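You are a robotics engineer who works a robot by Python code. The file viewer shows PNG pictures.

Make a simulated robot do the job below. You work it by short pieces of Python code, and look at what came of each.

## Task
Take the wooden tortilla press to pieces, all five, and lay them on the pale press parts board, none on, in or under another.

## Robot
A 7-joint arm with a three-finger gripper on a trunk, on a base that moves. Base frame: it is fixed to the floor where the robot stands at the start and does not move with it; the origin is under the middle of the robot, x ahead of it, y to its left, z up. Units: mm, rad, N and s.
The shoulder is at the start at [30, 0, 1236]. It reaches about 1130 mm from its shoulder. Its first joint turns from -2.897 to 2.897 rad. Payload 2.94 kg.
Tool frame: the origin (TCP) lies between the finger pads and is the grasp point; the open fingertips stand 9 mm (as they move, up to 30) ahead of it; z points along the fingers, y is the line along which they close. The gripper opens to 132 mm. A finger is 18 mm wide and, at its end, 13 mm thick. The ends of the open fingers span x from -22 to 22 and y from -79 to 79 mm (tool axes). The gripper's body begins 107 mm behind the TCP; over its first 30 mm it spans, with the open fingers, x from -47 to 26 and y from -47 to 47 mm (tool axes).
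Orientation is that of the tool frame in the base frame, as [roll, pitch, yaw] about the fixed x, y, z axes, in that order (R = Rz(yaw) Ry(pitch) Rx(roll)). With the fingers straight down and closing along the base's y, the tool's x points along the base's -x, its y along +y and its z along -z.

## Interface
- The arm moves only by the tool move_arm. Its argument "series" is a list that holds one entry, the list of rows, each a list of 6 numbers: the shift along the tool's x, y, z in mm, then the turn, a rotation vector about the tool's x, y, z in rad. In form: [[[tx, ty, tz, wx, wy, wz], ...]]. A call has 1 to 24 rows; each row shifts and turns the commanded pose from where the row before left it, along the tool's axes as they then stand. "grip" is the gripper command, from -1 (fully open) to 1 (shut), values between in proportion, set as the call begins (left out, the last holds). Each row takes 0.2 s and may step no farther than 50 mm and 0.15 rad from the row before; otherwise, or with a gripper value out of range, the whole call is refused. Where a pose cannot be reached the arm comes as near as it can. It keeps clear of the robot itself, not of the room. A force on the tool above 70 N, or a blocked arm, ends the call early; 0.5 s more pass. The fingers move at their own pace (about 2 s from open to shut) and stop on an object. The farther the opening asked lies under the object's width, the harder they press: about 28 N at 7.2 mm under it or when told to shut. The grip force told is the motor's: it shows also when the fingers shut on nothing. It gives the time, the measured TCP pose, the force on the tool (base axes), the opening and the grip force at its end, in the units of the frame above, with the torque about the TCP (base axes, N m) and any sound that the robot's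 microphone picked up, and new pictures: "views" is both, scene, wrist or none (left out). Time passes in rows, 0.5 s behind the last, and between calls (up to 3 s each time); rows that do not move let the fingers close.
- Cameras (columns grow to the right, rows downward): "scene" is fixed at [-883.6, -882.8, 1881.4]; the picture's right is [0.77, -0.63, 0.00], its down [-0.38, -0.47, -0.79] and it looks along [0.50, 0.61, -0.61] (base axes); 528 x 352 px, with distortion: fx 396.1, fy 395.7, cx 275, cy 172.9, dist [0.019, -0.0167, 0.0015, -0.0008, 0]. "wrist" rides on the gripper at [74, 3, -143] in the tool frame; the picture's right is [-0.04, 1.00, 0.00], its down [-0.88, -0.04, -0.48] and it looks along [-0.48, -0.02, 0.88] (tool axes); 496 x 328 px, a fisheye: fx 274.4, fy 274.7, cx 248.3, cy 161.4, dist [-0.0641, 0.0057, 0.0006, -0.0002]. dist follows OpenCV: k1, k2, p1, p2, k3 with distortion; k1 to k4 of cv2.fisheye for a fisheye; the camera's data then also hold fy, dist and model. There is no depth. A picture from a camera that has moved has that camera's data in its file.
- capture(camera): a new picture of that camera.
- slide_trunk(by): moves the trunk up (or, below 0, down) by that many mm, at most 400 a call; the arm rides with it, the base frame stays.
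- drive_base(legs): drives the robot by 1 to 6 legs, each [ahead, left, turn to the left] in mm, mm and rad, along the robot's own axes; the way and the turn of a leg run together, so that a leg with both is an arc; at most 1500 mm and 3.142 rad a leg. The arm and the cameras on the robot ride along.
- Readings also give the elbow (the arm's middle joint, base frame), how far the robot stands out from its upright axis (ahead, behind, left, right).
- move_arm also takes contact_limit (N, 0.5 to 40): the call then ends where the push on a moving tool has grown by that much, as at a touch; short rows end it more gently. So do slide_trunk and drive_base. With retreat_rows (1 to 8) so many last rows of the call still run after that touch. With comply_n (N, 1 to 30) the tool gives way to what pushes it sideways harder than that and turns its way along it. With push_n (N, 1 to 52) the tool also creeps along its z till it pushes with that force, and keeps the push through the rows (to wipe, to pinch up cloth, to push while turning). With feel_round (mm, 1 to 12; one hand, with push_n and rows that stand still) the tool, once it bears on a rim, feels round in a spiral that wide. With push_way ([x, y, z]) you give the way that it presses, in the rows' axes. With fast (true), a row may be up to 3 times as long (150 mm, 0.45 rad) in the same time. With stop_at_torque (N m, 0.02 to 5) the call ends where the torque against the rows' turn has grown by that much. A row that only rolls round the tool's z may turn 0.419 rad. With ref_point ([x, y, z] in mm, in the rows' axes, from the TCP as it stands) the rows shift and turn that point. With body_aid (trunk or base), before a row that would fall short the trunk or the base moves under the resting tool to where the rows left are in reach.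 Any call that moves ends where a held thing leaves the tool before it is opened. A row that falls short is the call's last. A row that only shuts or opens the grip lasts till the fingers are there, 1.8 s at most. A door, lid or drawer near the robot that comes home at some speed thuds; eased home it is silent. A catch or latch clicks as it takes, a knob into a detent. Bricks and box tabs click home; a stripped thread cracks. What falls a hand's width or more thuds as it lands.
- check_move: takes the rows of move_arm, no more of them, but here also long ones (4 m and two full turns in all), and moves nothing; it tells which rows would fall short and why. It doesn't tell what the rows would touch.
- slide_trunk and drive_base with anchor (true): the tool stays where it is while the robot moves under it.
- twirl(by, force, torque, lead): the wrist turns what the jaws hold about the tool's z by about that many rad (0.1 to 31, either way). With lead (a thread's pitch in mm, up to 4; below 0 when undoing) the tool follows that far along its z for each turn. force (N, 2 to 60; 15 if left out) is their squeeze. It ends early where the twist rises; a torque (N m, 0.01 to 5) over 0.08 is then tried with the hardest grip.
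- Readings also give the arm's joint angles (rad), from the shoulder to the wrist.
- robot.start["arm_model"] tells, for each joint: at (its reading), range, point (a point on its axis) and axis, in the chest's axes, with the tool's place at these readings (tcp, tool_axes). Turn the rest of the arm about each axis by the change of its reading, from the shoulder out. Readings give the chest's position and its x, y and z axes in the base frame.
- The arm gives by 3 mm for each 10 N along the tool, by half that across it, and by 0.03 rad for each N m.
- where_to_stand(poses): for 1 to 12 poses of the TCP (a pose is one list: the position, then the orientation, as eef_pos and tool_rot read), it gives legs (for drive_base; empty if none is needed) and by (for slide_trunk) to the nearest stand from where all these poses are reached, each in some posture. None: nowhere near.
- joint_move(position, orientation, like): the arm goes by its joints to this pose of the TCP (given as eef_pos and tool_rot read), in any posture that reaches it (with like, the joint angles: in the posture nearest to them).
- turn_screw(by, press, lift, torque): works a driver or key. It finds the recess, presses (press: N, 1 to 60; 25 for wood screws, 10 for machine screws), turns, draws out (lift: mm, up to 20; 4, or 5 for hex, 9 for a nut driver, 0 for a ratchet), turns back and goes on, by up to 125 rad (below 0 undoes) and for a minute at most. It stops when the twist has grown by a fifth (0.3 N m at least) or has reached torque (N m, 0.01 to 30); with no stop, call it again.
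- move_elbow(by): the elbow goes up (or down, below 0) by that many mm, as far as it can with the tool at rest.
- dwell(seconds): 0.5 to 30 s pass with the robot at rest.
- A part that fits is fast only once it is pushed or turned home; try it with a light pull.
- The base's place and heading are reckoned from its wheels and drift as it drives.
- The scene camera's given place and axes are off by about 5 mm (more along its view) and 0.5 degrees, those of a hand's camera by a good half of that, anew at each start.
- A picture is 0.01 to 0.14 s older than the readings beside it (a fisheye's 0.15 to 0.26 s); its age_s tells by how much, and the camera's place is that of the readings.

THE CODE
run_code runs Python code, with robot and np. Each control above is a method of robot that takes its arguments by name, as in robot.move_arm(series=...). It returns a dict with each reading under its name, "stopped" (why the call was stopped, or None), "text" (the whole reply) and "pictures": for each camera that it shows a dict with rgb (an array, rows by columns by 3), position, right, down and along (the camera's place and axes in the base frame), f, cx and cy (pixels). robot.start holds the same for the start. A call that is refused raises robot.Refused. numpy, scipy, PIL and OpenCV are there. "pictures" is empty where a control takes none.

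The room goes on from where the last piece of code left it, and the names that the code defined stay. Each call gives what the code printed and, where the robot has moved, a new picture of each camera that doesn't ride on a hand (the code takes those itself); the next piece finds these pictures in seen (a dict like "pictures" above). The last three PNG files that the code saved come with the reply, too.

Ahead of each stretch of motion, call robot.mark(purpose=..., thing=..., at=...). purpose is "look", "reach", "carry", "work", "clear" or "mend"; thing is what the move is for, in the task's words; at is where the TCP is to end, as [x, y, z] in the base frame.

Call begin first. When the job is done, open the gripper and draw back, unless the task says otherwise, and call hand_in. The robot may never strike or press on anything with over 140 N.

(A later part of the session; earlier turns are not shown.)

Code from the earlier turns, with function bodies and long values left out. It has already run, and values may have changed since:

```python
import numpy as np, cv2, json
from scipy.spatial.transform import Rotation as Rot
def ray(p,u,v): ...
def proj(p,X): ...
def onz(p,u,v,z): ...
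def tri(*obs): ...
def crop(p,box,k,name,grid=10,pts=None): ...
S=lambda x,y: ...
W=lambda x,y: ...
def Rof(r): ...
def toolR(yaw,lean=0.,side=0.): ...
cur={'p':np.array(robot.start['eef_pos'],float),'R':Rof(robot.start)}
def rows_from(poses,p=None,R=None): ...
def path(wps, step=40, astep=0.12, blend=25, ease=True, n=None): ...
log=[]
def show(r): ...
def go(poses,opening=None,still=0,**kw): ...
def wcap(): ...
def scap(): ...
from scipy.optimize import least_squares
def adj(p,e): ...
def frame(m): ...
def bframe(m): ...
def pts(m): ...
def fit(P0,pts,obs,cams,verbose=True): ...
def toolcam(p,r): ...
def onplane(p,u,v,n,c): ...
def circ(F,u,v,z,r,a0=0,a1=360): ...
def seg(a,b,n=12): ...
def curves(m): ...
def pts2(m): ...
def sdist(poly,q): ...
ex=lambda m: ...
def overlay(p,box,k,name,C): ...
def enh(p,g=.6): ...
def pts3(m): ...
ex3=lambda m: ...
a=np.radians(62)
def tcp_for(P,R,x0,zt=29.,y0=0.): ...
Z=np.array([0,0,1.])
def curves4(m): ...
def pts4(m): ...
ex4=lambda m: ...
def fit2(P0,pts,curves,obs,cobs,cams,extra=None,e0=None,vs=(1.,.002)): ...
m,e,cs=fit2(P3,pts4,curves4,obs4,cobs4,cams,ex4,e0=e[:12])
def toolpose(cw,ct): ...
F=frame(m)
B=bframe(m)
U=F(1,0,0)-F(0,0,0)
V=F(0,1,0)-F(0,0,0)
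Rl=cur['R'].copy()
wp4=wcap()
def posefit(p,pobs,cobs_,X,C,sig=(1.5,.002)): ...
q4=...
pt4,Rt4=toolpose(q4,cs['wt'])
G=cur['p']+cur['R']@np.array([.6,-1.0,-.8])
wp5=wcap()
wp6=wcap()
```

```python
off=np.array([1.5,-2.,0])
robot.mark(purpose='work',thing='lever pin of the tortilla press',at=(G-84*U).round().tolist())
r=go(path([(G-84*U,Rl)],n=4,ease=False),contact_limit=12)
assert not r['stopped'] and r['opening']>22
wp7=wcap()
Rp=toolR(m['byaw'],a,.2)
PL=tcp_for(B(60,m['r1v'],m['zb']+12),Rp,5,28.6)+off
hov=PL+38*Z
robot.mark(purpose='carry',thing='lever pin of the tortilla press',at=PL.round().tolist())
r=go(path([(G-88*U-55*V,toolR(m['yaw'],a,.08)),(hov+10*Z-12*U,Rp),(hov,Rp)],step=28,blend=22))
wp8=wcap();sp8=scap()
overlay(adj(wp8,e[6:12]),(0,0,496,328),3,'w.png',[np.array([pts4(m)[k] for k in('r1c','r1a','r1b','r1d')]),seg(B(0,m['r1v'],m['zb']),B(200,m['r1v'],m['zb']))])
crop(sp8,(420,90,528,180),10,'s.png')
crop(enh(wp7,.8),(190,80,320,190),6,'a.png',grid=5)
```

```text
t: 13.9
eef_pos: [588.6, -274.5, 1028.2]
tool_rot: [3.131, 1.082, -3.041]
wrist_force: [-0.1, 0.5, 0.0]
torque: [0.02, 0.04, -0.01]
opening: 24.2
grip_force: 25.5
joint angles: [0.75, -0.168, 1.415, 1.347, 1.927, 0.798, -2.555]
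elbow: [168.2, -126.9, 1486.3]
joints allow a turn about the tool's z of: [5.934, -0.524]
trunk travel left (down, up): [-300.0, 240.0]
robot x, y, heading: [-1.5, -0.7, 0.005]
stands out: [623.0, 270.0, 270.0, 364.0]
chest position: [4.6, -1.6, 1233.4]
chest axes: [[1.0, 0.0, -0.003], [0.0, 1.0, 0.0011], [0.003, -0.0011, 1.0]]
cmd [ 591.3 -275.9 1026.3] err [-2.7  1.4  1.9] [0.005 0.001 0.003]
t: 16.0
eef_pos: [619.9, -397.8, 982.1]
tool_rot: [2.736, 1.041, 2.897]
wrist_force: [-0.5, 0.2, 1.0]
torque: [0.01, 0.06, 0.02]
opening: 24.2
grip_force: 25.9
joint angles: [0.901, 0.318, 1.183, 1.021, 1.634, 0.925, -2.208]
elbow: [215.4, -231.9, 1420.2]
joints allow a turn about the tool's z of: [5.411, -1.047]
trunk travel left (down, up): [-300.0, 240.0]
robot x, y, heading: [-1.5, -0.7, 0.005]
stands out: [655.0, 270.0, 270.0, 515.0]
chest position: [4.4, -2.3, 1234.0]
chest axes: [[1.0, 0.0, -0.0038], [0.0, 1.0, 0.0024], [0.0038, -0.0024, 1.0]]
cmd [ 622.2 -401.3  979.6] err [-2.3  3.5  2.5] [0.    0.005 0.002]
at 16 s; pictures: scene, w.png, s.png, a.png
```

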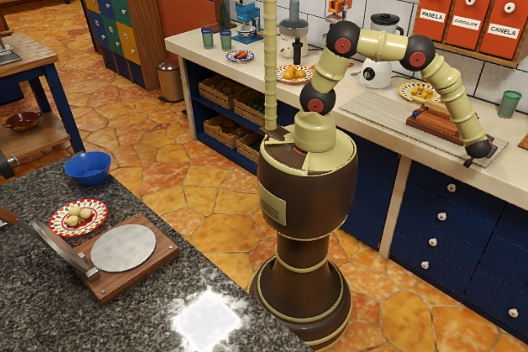

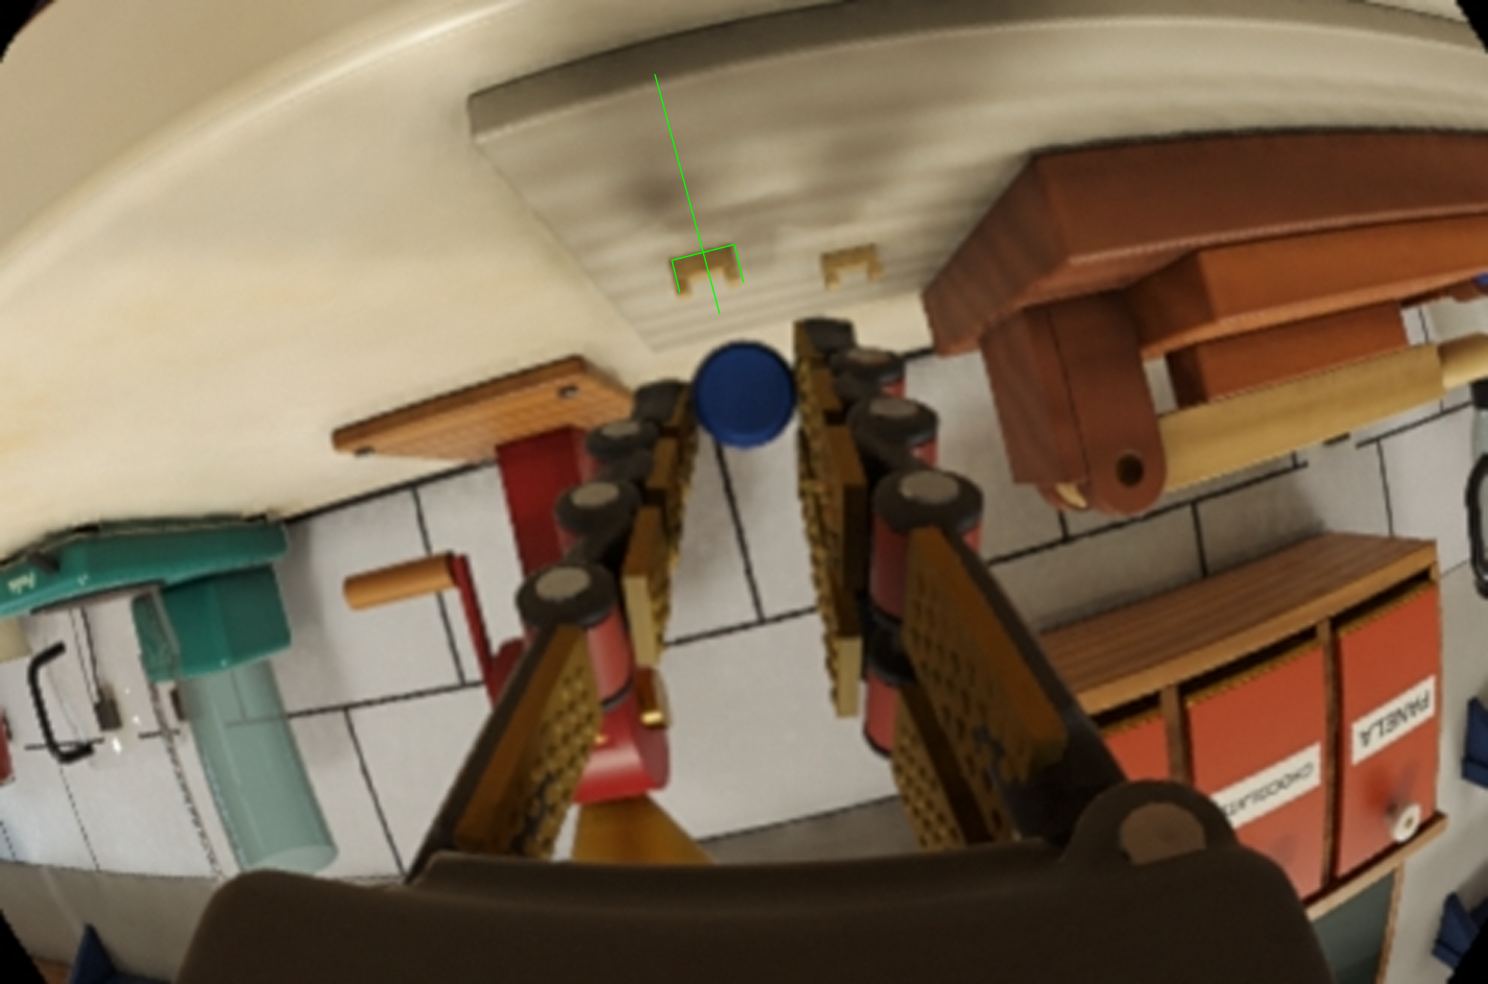

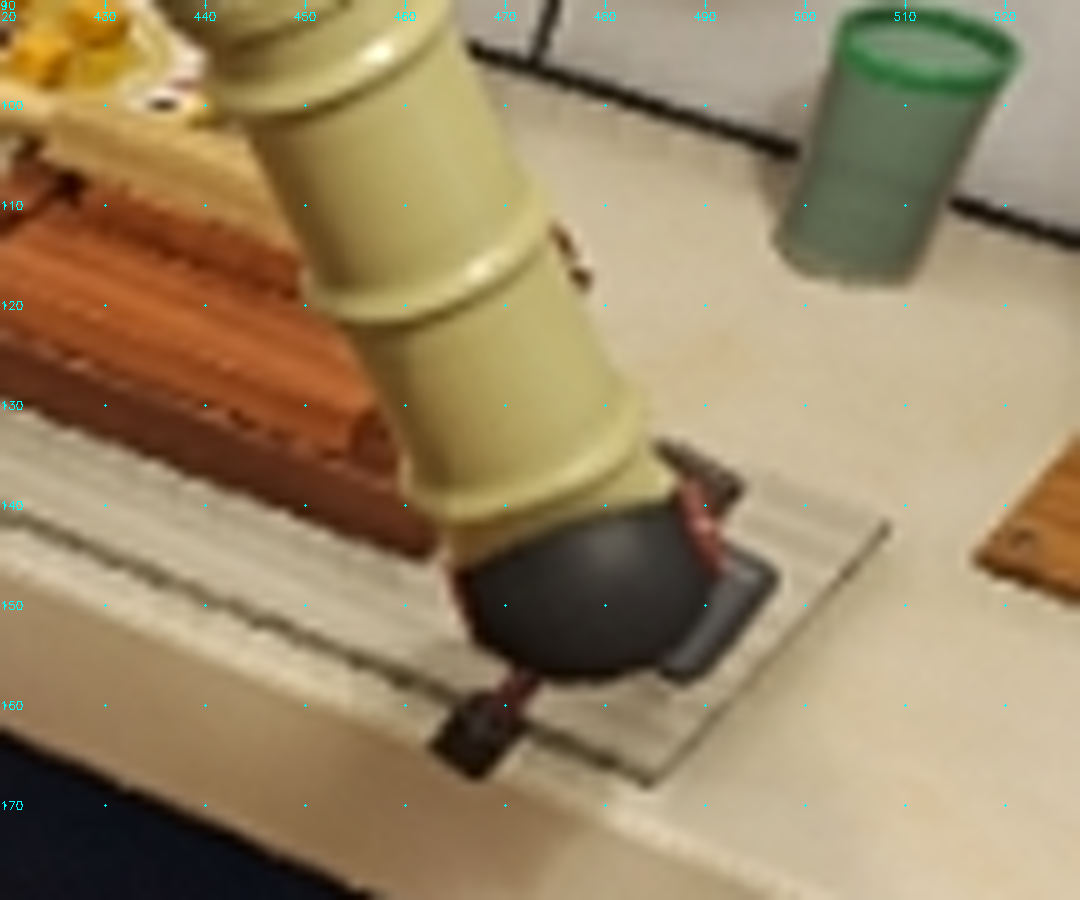

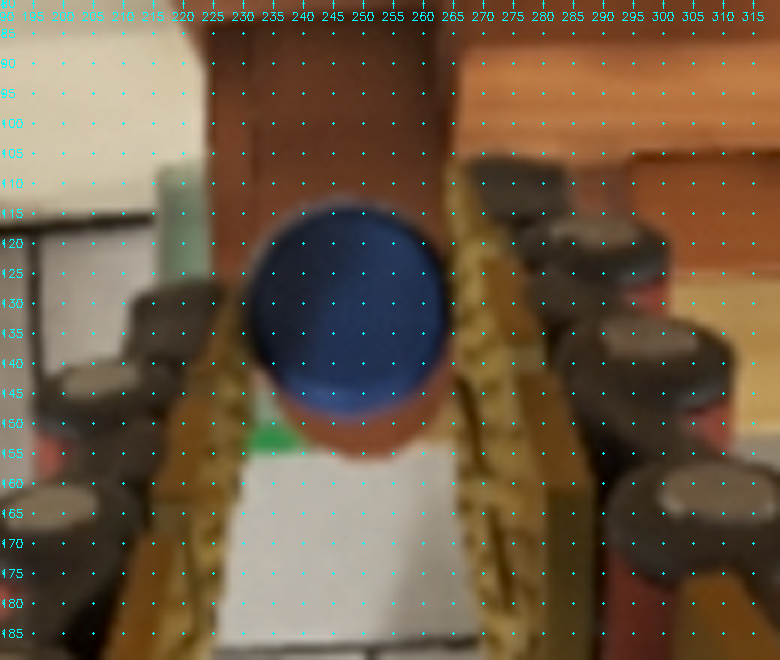

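```python
crop(enh(wp8,.8),(205,70,305,165),11,'a.png',grid=5)
q8=posefit(wp8,[('r1a',223.3,86.3),('r1b',244.3,81.3),('r2a',273.5,84.5),('r2b',291.7,81),('bnr',157.3,45.3),('frt',356.5,87.5),('frb',344.5,51.5)],[],pts4(m),curves4(m))
pt8,Rt8=toolpose(q8,cs['wt']);print(pt8,cur['p'],Rot.from_matrix(Rt8@cur['R'].T).as_rotvec())
ax=np.array([-0.475,0,0.88])
o_,d_=ray(cs['wt'],247.7,131); hc=o_+d_*(21.5-o_[2])/d_[2]; print('head front in tool',hc)
def inboard(P):
    c,s=np.cos(m['byaw']),np.sin(m['byaw']);d=np.array(P)-[m['bx'],m['by'],m['zb']];return np.array([c*d[0]+s*d[1],-s*d[0]+c*d[1],d[2]]).round(1)
for l in(0,15,60,78): print(l,inboard(pt8+Rt8@(hc+l*ax)))
print(m['r1u'],m['r1v'])
```

```text
corr [ 2.1460e-01 -1.8975e+00  2.7540e-01 -2.0000e-03 -2.0000e-04 -9.0000e-04] res [-0.2  1.6 -0.4  1.3  0.8  1.5  0.2  1.   0.8 -1.4 -0.  -0.5 -1.4 -2.6
  0.1 -1.3  0.2 -1.  -0.1 -0.5]
[ 619.38966861 -397.47418268  979.99512023] [ 622.15434958 -401.28313204  979.59912879] [-1.97851237e-05  3.35871434e-03  5.00470127e-03]
head front in tool [ 7.39535862  0.23569496 21.5       ]
0 [51.5 34.7 51.6]
15 [66.5 34.7 51.6]
60 [111.5  34.9  51.8]
78 [129.5  34.9  51.8]
116.2443570509914 32.64377718286457
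at 16 s; pictures: a.png
```

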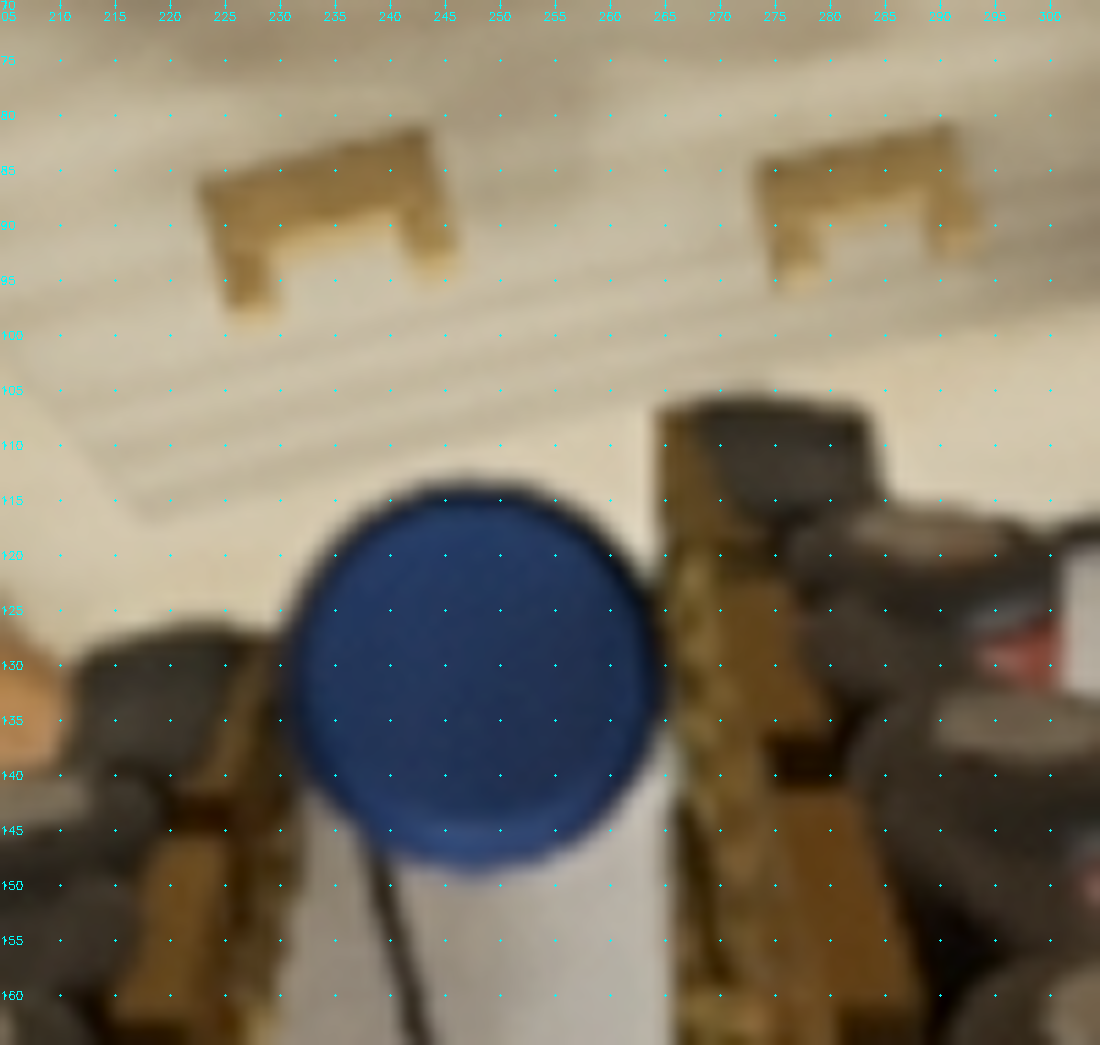

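```python
h0=cur['p'].copy()
r=go(path([(h0-2.6*V-22*Z,Rp),(h0-2.6*V-41.5*Z,Rp)],n=8,blend=5),contact_limit=2.5)
wp9=wcap()
crop(enh(wp9,.8),(180,70,330,180),8,'a.png',grid=5)
print('lowered',(h0-cur['p']).round(1))
```

```text
t: 18.6
eef_pos: [622.7, -401.9, 940.9]
tool_rot: [2.727, 1.046, 2.895]
wrist_force: [0.2, 0.0, 0.5]
torque: [0.04, -0.1, 0.07]
opening: 24.2
grip_force: 26.1
joint angles: [0.904, 0.421, 1.189, 0.948, 1.655, 0.937, -2.25]
elbow: [226.2, -243.6, 1388.8]
joints allow a turn about the tool's z of: [5.411, -0.873]
trunk travel left (down, up): [-298.0, 242.0]
robot x, y, heading: [-1.5, -0.7, 0.005]
stands out: [657.0, 270.0, 270.0, 522.0]
chest position: [4.2, -2.5, 1234.0]
chest axes: [[1.0, 0.0, -0.0036], [0.0, 1.0, 0.0025], [0.0036, -0.0025, 1.0]]
stopped in row 8: the force on the tool changed by as much as was asked; the commanded pose now lies on the row's line, as far along as the tool got
cmd [ 622.7 -401.9  940.9] err [0. 0. 0.] [0. 0. 0.]
lowered [-0.5  0.6 38.7]
at 19 s; pictures: scene, a.png
```

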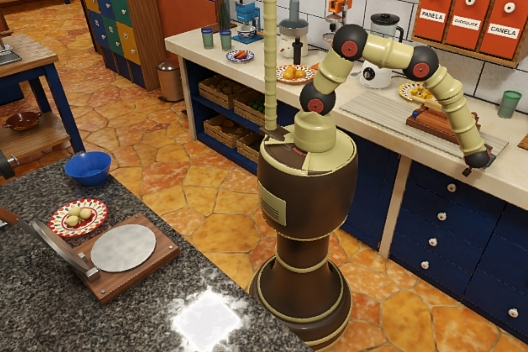

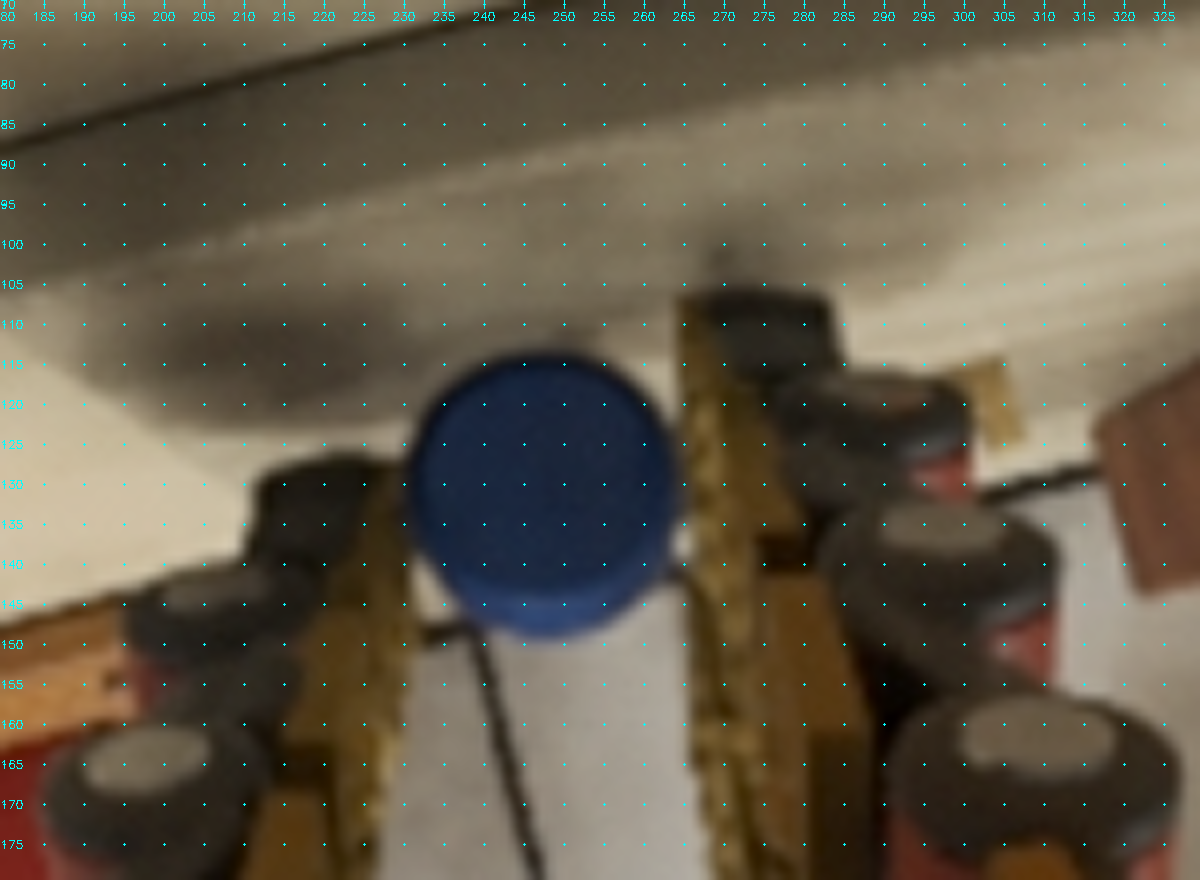

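```python
print('cabinet corner',tri((cs['w3'],451.7,220),(q8,478.3,180),(cs['w2'],469,273.7),(cs['w1'],442.3,271)))
cur['p']=h0-2.6*V-40.6*Z;cur['R']=Rp
def go(poses,opening=None,still=0,**kw):
    rows=rows_from(poses)+[[0.]*6]*still
    if opening is not None: kw['grip']=float(np.clip(1-opening/66,-1,1))
    r=robot.move_arm(series=[rows],**kw); log.append(r)
    if r['stopped'] and poses:
        # commanded pose stays on the path, as far along as the tool got
        P=[cur['p']]+[q for q,_ in poses];Rs=[cur['R']]+[Q for _,Q in poses];x=np.array(r['eef_pos'])+OFF;best=None
        for i in range(len(P)-1):
            d=P[i+1]-P[i];t=np.clip((x-P[i])@d/(d@d+1e-9),0,1);dd=np.linalg.norm(P[i]+t*d-x)
            if best is None or dd<best[0]: best=(dd,P[i]+t*d,Rs[i]@Rot.from_rotvec(t*Rot.from_matrix(Rs[i].T@Rs[i+1]).as_rotvec()).as_matrix())
        cur['p'],cur['R']=best[1:]
    elif poses: cur['p'],cur['R']=poses[-1]
    print('\n'.join(l for l in r['text'].split('\n') if not l.startswith(('chest','robot x','stands','trunk tr'))))
    print('cmd',cur['p'].round(1),'err',(np.array(r['eef_pos'])-cur['p']).round(1),Rot.from_matrix(Rof(r)@cur['R'].T).as_rotvec().round(3))
    return r
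OFF=np.array([1.5,-2.,-1.5])
Rv=toolR(m['yaw']+np.pi/2)
LG=F((m['lvu0']+m['lvu1'])/2,147,999+28.6)+OFF
p0=cur['p'].copy()
robot.mark(purpose='clear',thing='lever pin of the tortilla press',at=(p0+45*Z-14*U).round().tolist())
r=go([(p0,Rp),(p0,Rp),(p0,Rp),(p0+5*Z-2*U,Rp),(p0+20*Z-7*U,Rp),(p0+45*Z-14*U,Rp)],opening=38)
wp10=wcap();crop(enh(wp10,.8),(170,40,330,170),8,'a.png',grid=0)
ps=path([(np.array([630,-360,1080.]),toolR(m['yaw']+.5,.6,.1)),(LG+62*Z,Rv)],step=38,astep=.135,blend=35)
print(len(ps),robot.check_move(series=[rows_from(ps)])['text'])
```

```text
cabinet corner (array([ 932.2,  236.2, 1181.1]), [1.8, 1.6, 0.4, 0.4])
t: 20.9
eef_pos: [607.3, -405.2, 986.2]
tool_rot: [2.729, 1.045, 2.885]
wrist_force: [0.7, -0.1, -0.4]
torque: [-0.02, -0.01, -0.01]
opening: 37.7
grip_force: 0.0
joint angles: [0.925, 0.304, 1.189, 1.028, 1.616, 0.941, -2.203]
elbow: [207.6, -234.9, 1424.7]
joints allow a turn about the tool's z of: [5.411, -1.047]
cmd [ 608.5 -405.4  984. ] err [-1.2  0.2  2.2] [ 0.003  0.    -0.004]
17 every row is in reach
at 21 s; pictures: scene, a.png
```

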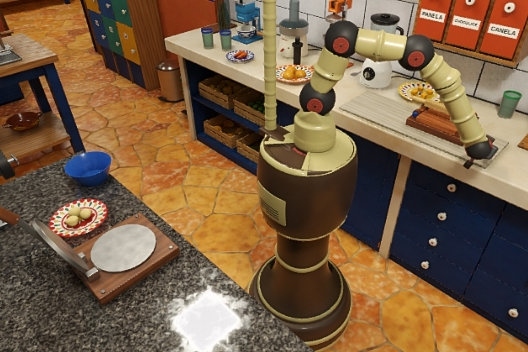

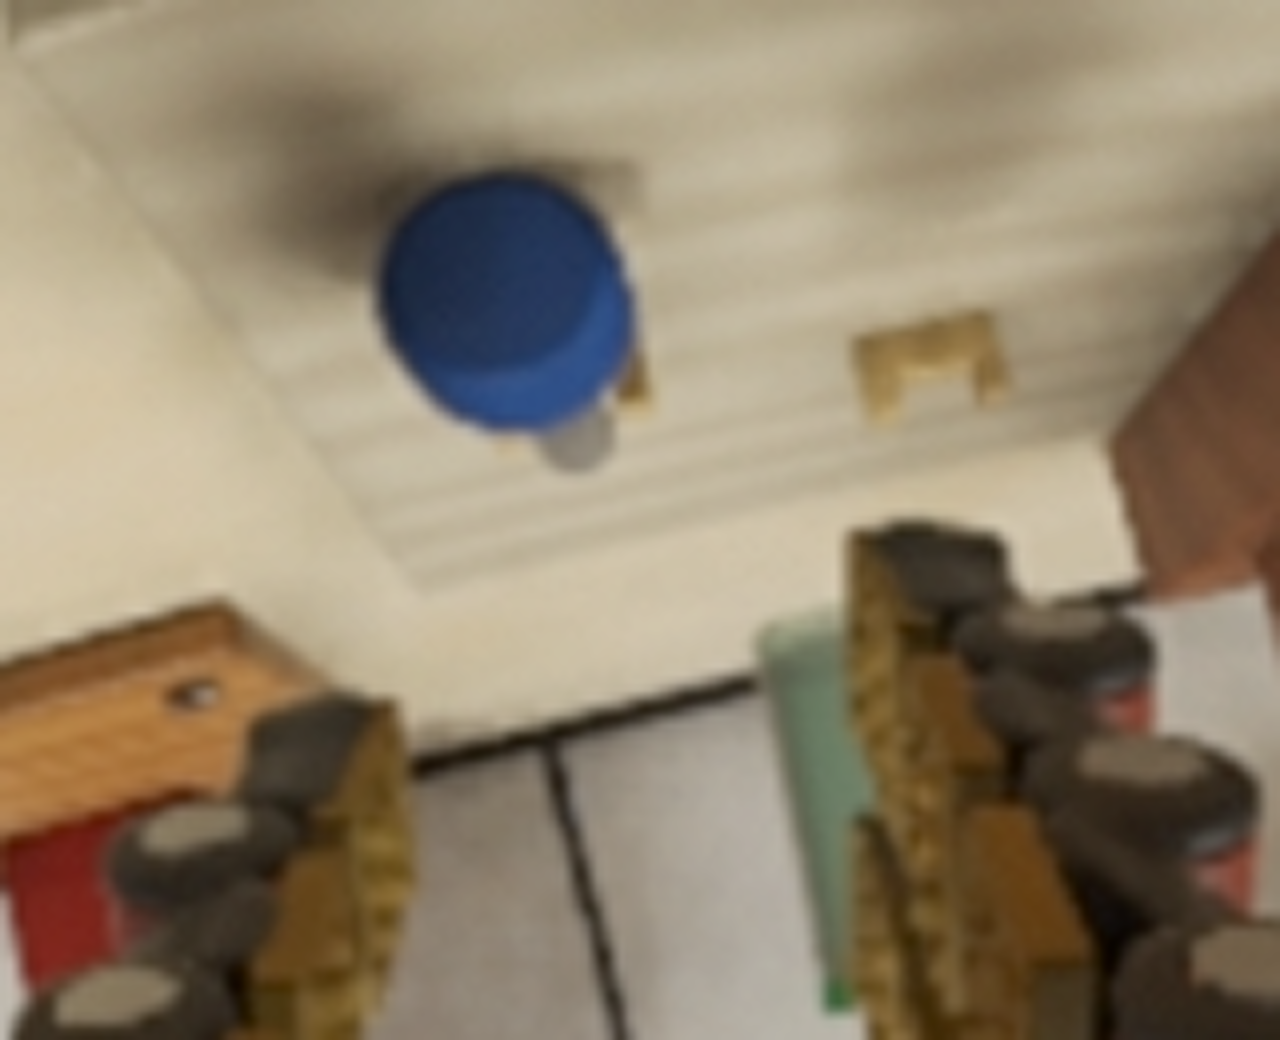

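```python
robot.mark(purpose='reach',thing='lever of the tortilla press',at=LG.round().tolist())
r=go(ps,opening=50)
wp11=wcap();cmd11=(cur['p'].copy(),cur['R'].copy());r11=r
overlay(adj(wp11,e[6:12]),(0,0,496,328),3,'w.png',curves4(m).values())
crop(enh(wp11,.8),(170,20,400,240),5,'a.png',grid=10)
```

```text
t: 25.4
eef_pos: [719.5, -138.4, 1088.8]
tool_rot: [3.138, -0.004, -1.458]
wrist_force: [0.1, 0.7, 0.2]
torque: [-0.02, -0.01, 0.02]
opening: 49.7
grip_force: 0.0
joint angles: [0.199, 0.407, 0.695, 0.918, -0.005, 1.119, -1.881]
elbow: [329.1, -59.9, 1503.6]
joints allow a turn about the tool's z of: [4.887, -1.047]
cmd [ 721.5 -142.4 1088.1] err [-2.   4.   0.7] [-0.004  0.003  0.002]
at 25 s; pictures: scene, w.png, a.png
```

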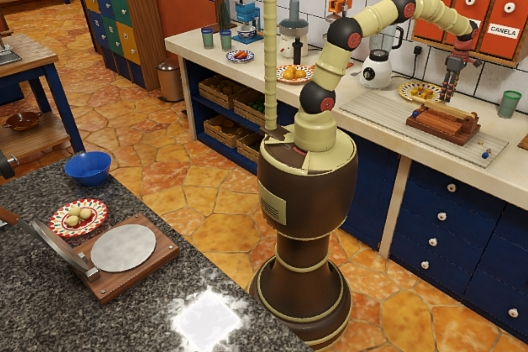

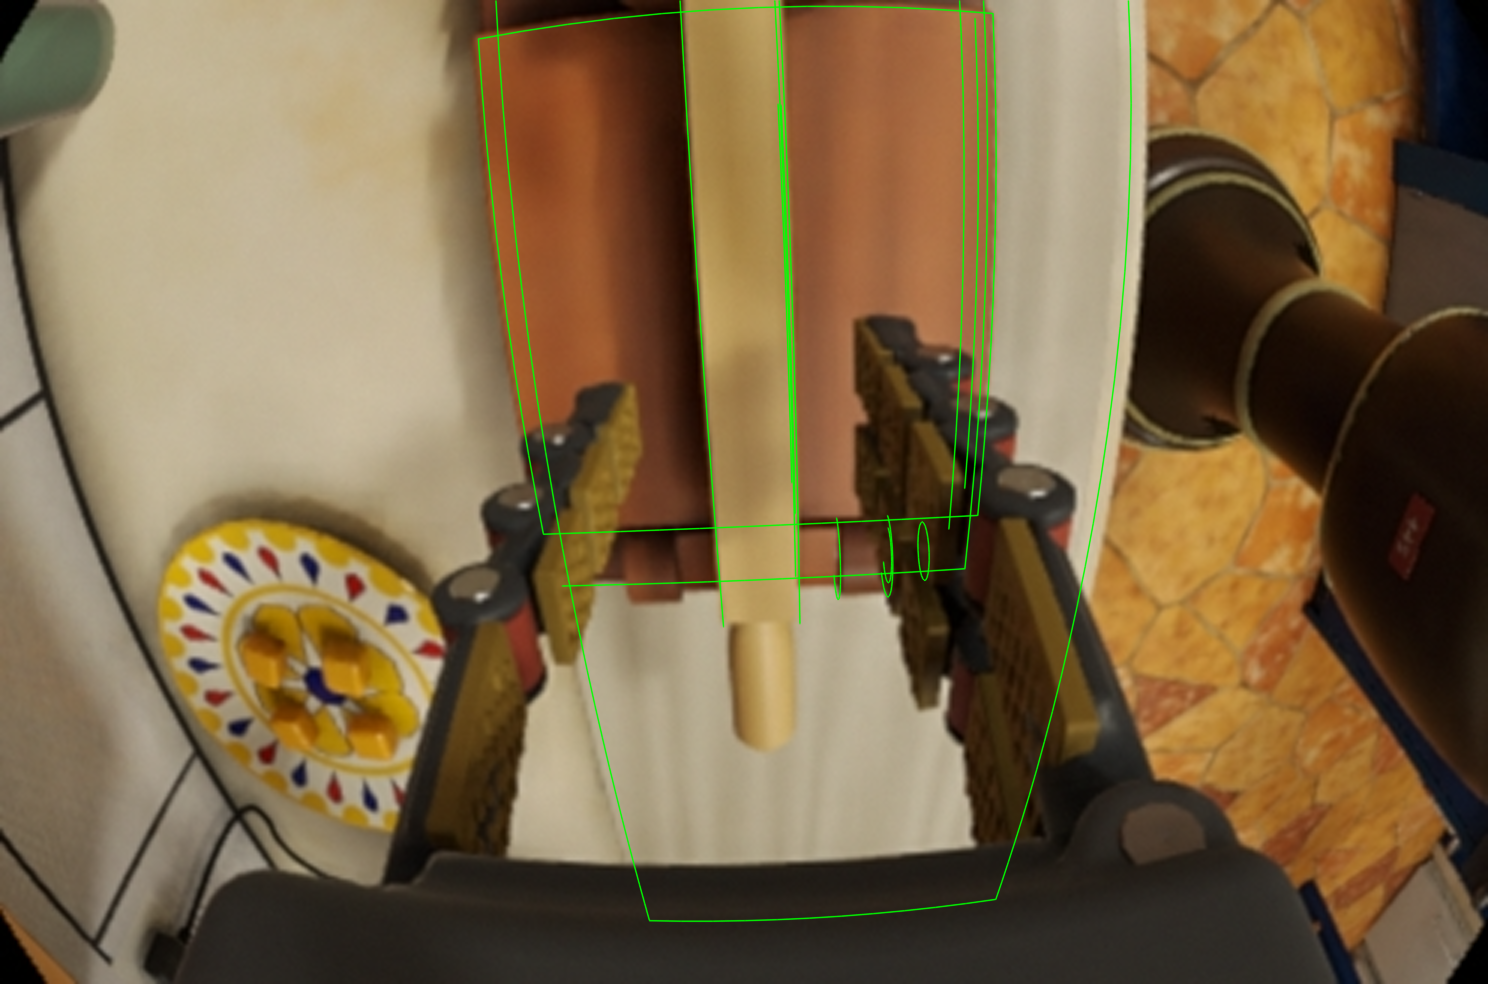

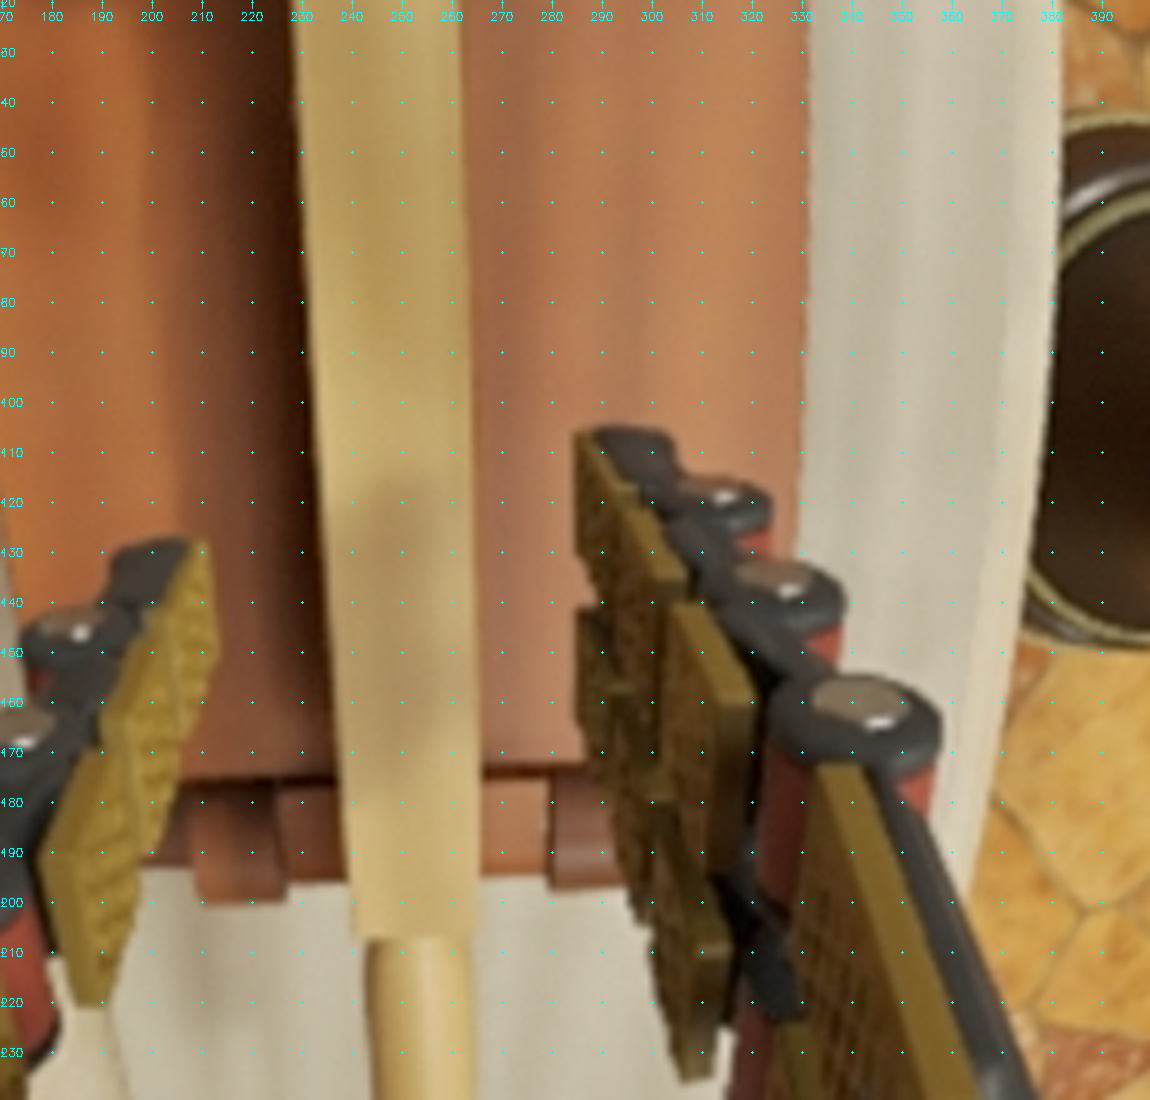

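```python
q11=posefit(wp11,[('prt',331,4),('lvend1',266,207),('lvend2',240.5,207.5)],[('ltf',262.3,40),('ltr',229,40),('ltf',264.7,130),('ltr',234.8,130),('pls',275,172.3),('pls',220,174.8),('pft',331,80),('pbk',159,13),('bls',205,193)],pts4(m),curves4(m))
pt11,Rt11=toolpose(q11,cs['wt']);print(pt11,cur['p']-pt11,Rot.from_matrix(Rt11@cur['R'].T).as_rotvec())
OFFv=cur['p']-pt11
LG=F((m['lvu0']+m['lvu1'])/2,147,999+28.6)+OFFv
print(LG-cur['p'])
r=go(path([(LG,Rv)],n=5))
r=go([],opening=0,still=1)
wp12=wcap();crop(enh(wp12,.8),(120,0,400,260),4,'a.png',grid=0)
```

```text
corr [-0.5146  0.6771 -0.0857 -0.0014  0.0011 -0.0011] res [-0.5 -1.1  0.2 -1.1  0.3 -0.3 -1.4  0.1  0.1  0.2  1.   0.5  0.5  0.9
  0.7 -0.3  0.5 -0.1 -0.7  0.5 -0.6]
[ 720.99958838 -138.01917811 1091.04441632] [ 0.4742814  -4.33426333 -2.94441632] [-0.00352047  0.00668095  0.00492399]
[ -1.0257186   -2.33426333 -63.44441632]
t: 26.7
eef_pos: [718.0, -141.9, 1027.3]
tool_rot: [3.138, -0.002, -1.458]
wrist_force: [0.5, 0.2, -0.2]
torque: [0.01, -0.02, 0.0]
opening: 49.7
grip_force: 0.0
joint angles: [0.202, 0.457, 0.733, 0.927, -0.005, 1.021, -1.885]
elbow: [345.5, -63.9, 1481.9]
joints allow a turn about the tool's z of: [4.887, -1.047]
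cmd [ 720.4 -144.7 1024.7] err [-2.4  2.8  2.6] [-0.002  0.003  0.002]
t: 27.9
eef_pos: [718.4, -142.0, 1026.9]
tool_rot: [3.141, 0.001, -1.457]
wrist_force: [0.6, 0.4, 0.1]
mean force: [0.23, 0.02, -0.06]
torque: [0.03, 0.01, 0.0]
opening: 25.0
grip_force: 27.8
joint angles: [0.206, 0.459, 0.733, 0.927, 0.003, 1.019, -1.892]
elbow: [344.9, -67.2, 1480.2]
joints allow a turn about the tool's z of: [4.887, -1.047]
cmd [ 720.4 -144.7 1024.7] err [-2.   2.7  2.2] [0.001 0.001 0.003]
at 28 s; pictures: scene, a.png
```

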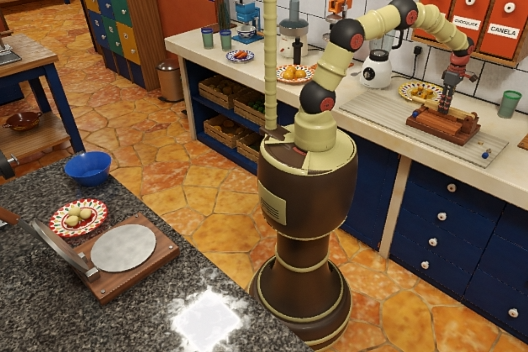

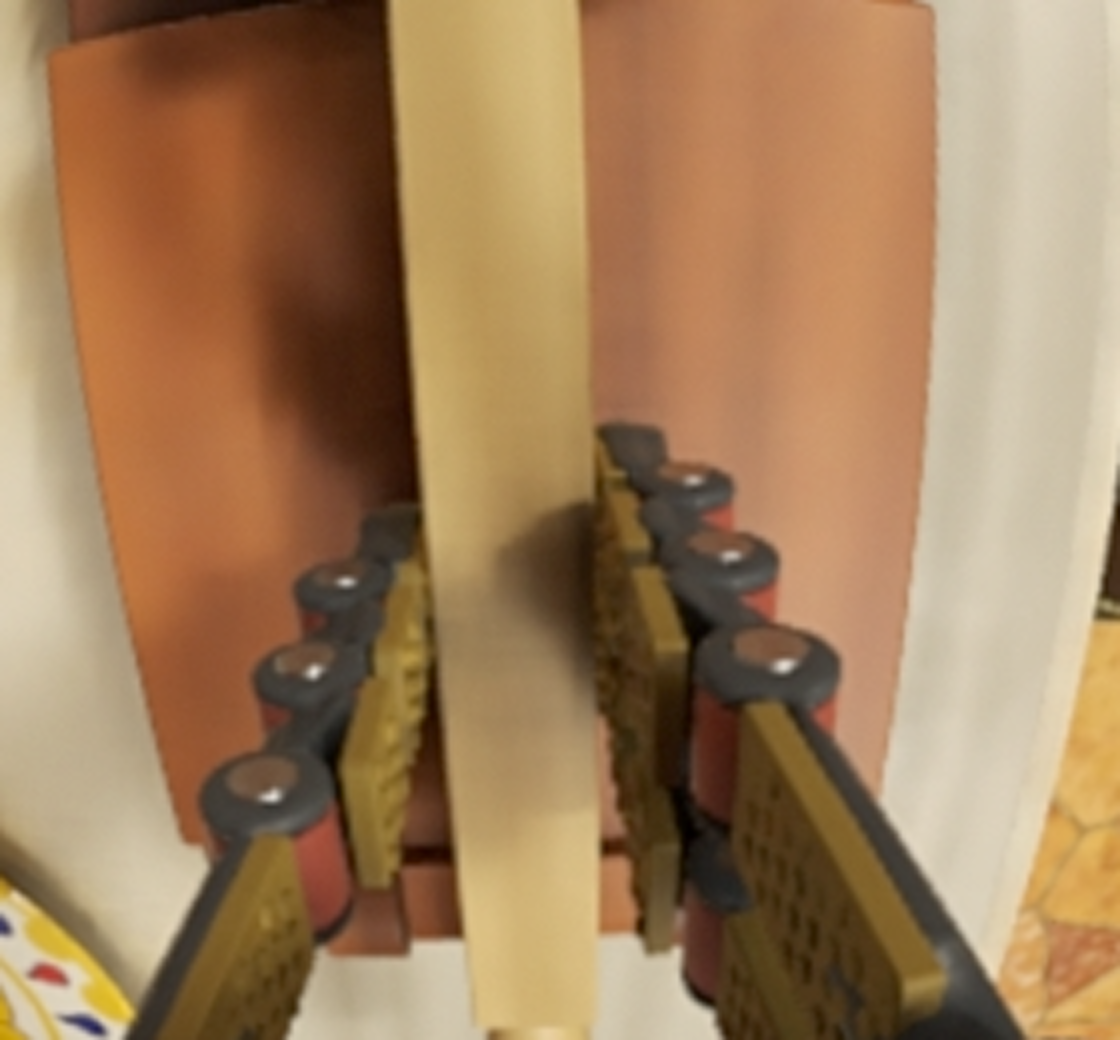

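```python
Rvb=toolR(m['byaw']+np.pi/2)
LP=B(34,548,m['zb']+6+28.6)+OFFv
robot.mark(purpose='carry',thing='lever of the tortilla press',at=LP.round().tolist())
r=go(path([(LG+18*Z+8*V,Rv),(LG+28*Z+50*V,Rv),(LG+28*Z+165*V-8*U,Rv)],step=28,blend=12),)
wp13=wcap();cmd13=(cur['p'].copy(),cur['R'].copy())
overlay(adj(wp13,e[6:12]),(0,0,496,328),3,'w.png',curves4(m).values())
crop(enh(wp13,.8),(180,0,350,120),8,'a.png',grid=5)
```

```text
t: 30.7
eef_pos: [692.5, 22.2, 1055.6]
tool_rot: [3.141, 0.0, -1.457]
wrist_force: [0.6, 0.2, -1.6]
torque: [0.02, -0.01, -0.03]
opening: 25.0
grip_force: 28.2
joint angles: [-0.031, 0.312, 0.768, 1.063, 0.002, 0.993, -1.655]
elbow: [314.8, 9.1, 1515.1]
joints allow a turn about the tool's z of: [4.538, -1.222]
cmd [ 694.3   18.4 1052.7] err [-1.8  3.8  2.9] [-0.     0.001  0.003]
at 31 s; pictures: scene, w.png, a.png
```

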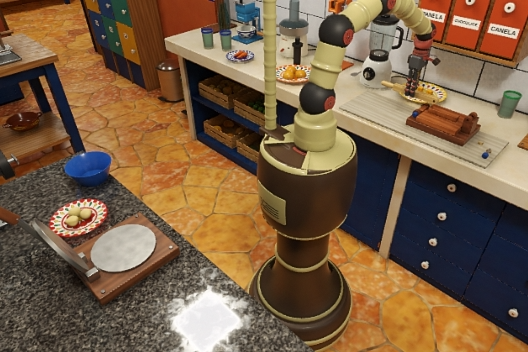

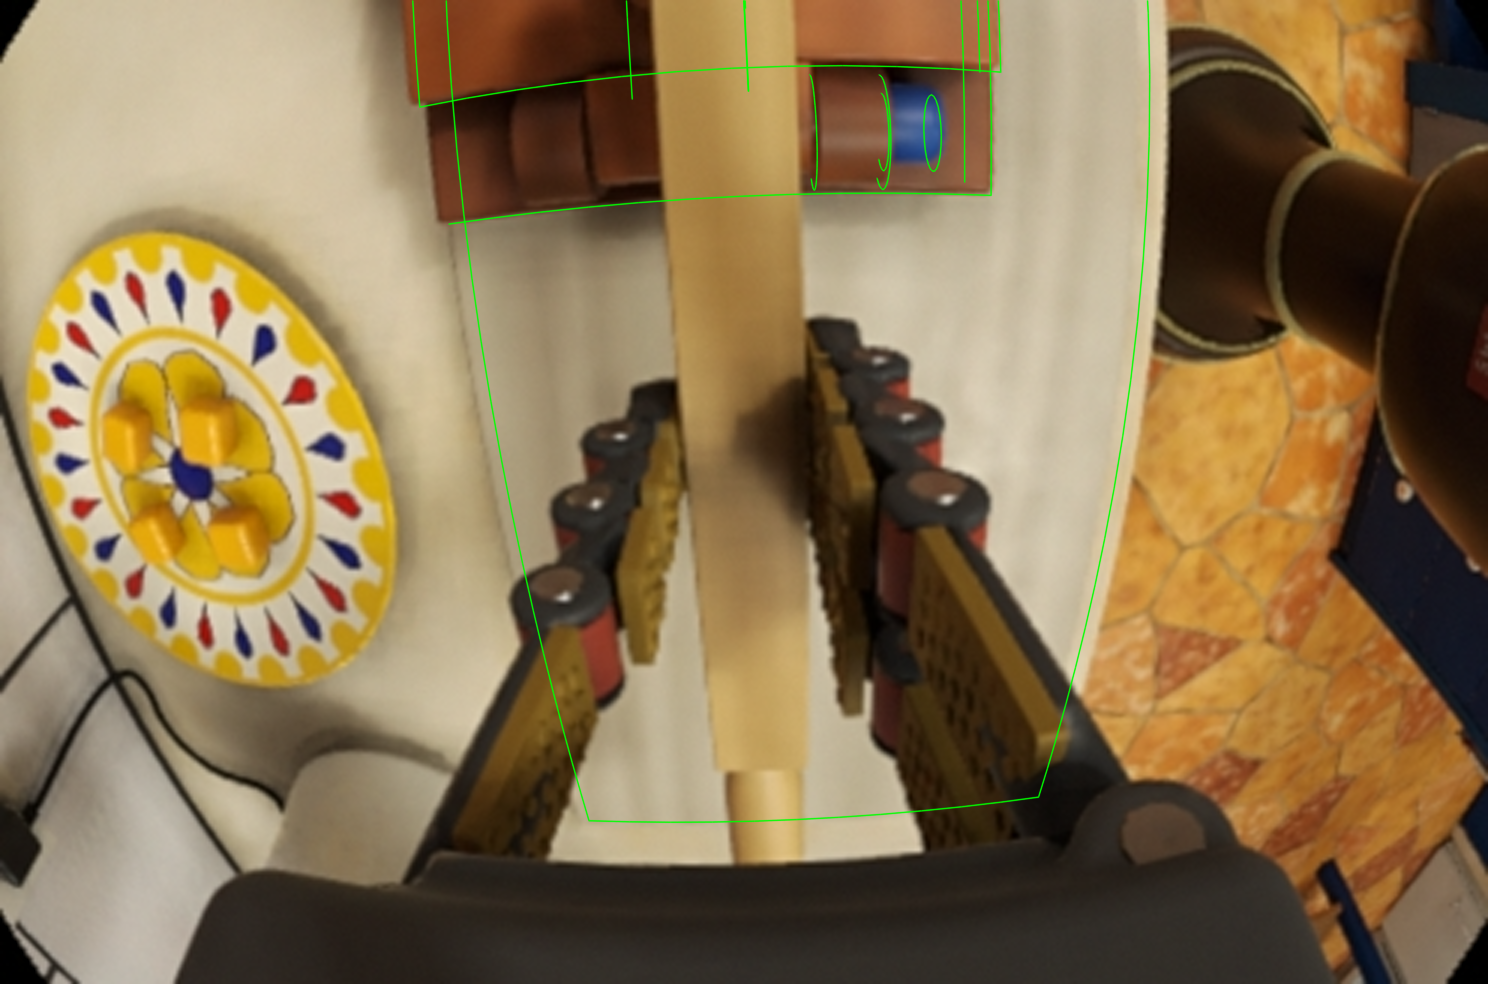

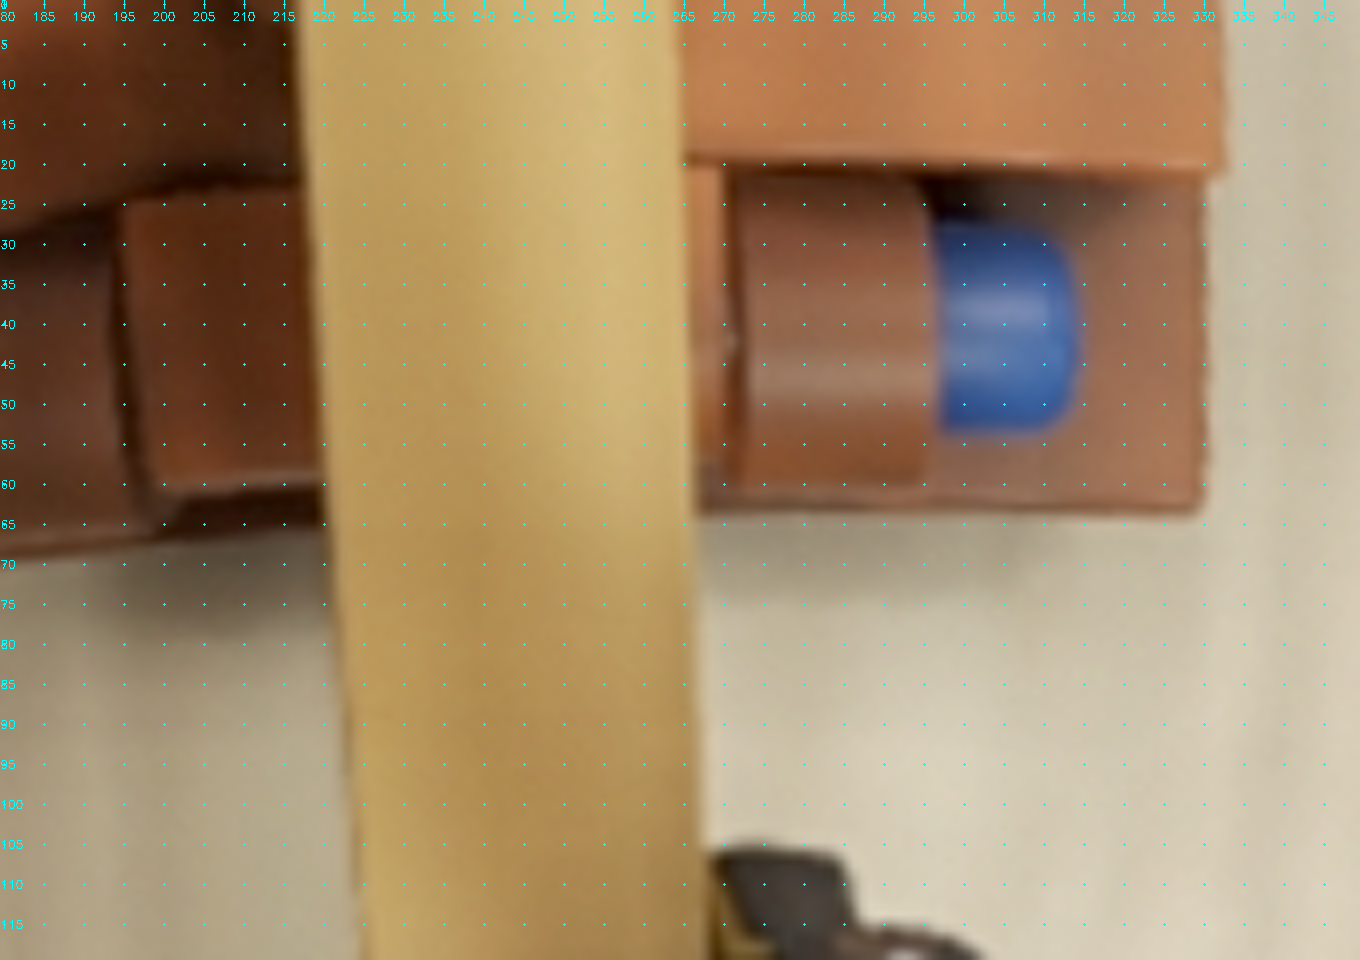

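```python
r=go(path([(LP+75*Z-25*V+20*U,Rvb),(LP+14*Z,Rvb)],step=35,blend=30))
wp14=wcap()
overlay(adj(wp14,e[6:12]),(0,0,496,328),3,'w.png',curves4(m).values())
r=go(path([(LP-5*Z,Rvb)],n=4,ease=False),contact_limit=3)
print(cur['p']-LP)
```

```text
t: 32.8
eef_pos: [558.0, 114.5, 961.5]
tool_rot: [3.141, 0.0, -1.457]
wrist_force: [0.0, 0.4, -1.4]
torque: [-0.01, 0.04, -0.03]
opening: 25.0
grip_force: 28.4
joint angles: [-0.211, 0.094, 1.004, 1.347, 0.002, 0.693, -1.475]
elbow: [266.4, 47.8, 1521.2]
joints allow a turn about the tool's z of: [4.363, -1.396]
cmd [561.3 111.8 957.8] err [-3.3  2.7  3.7] [-0.     0.001  0.004]
t: 34.4
eef_pos: [560.7, 114.7, 943.2]
tool_rot: [3.141, 0.001, -1.457]
wrist_force: [0.0, 0.9, -0.7]
torque: [-0.03, 0.01, -0.02]
opening: 25.0
grip_force: 27.4
joint angles: [-0.211, 0.122, 1.014, 1.337, 0.003, 0.665, -1.477]
elbow: [269.7, 54.6, 1513.6]
joints allow a turn about the tool's z of: [4.363, -1.396]
stopped in row 4: the force on the tool changed by as much as was asked; the commanded pose now lies on the row's line, as far along as the tool got
cmd [561.3 111.8 941.7] err [-0.6  2.9  1.5] [0.001 0.001 0.004]
[ 0.00000000e+00  2.84217094e-14 -2.06873245e+00]
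at 34 s; pictures: scene, w.png
```

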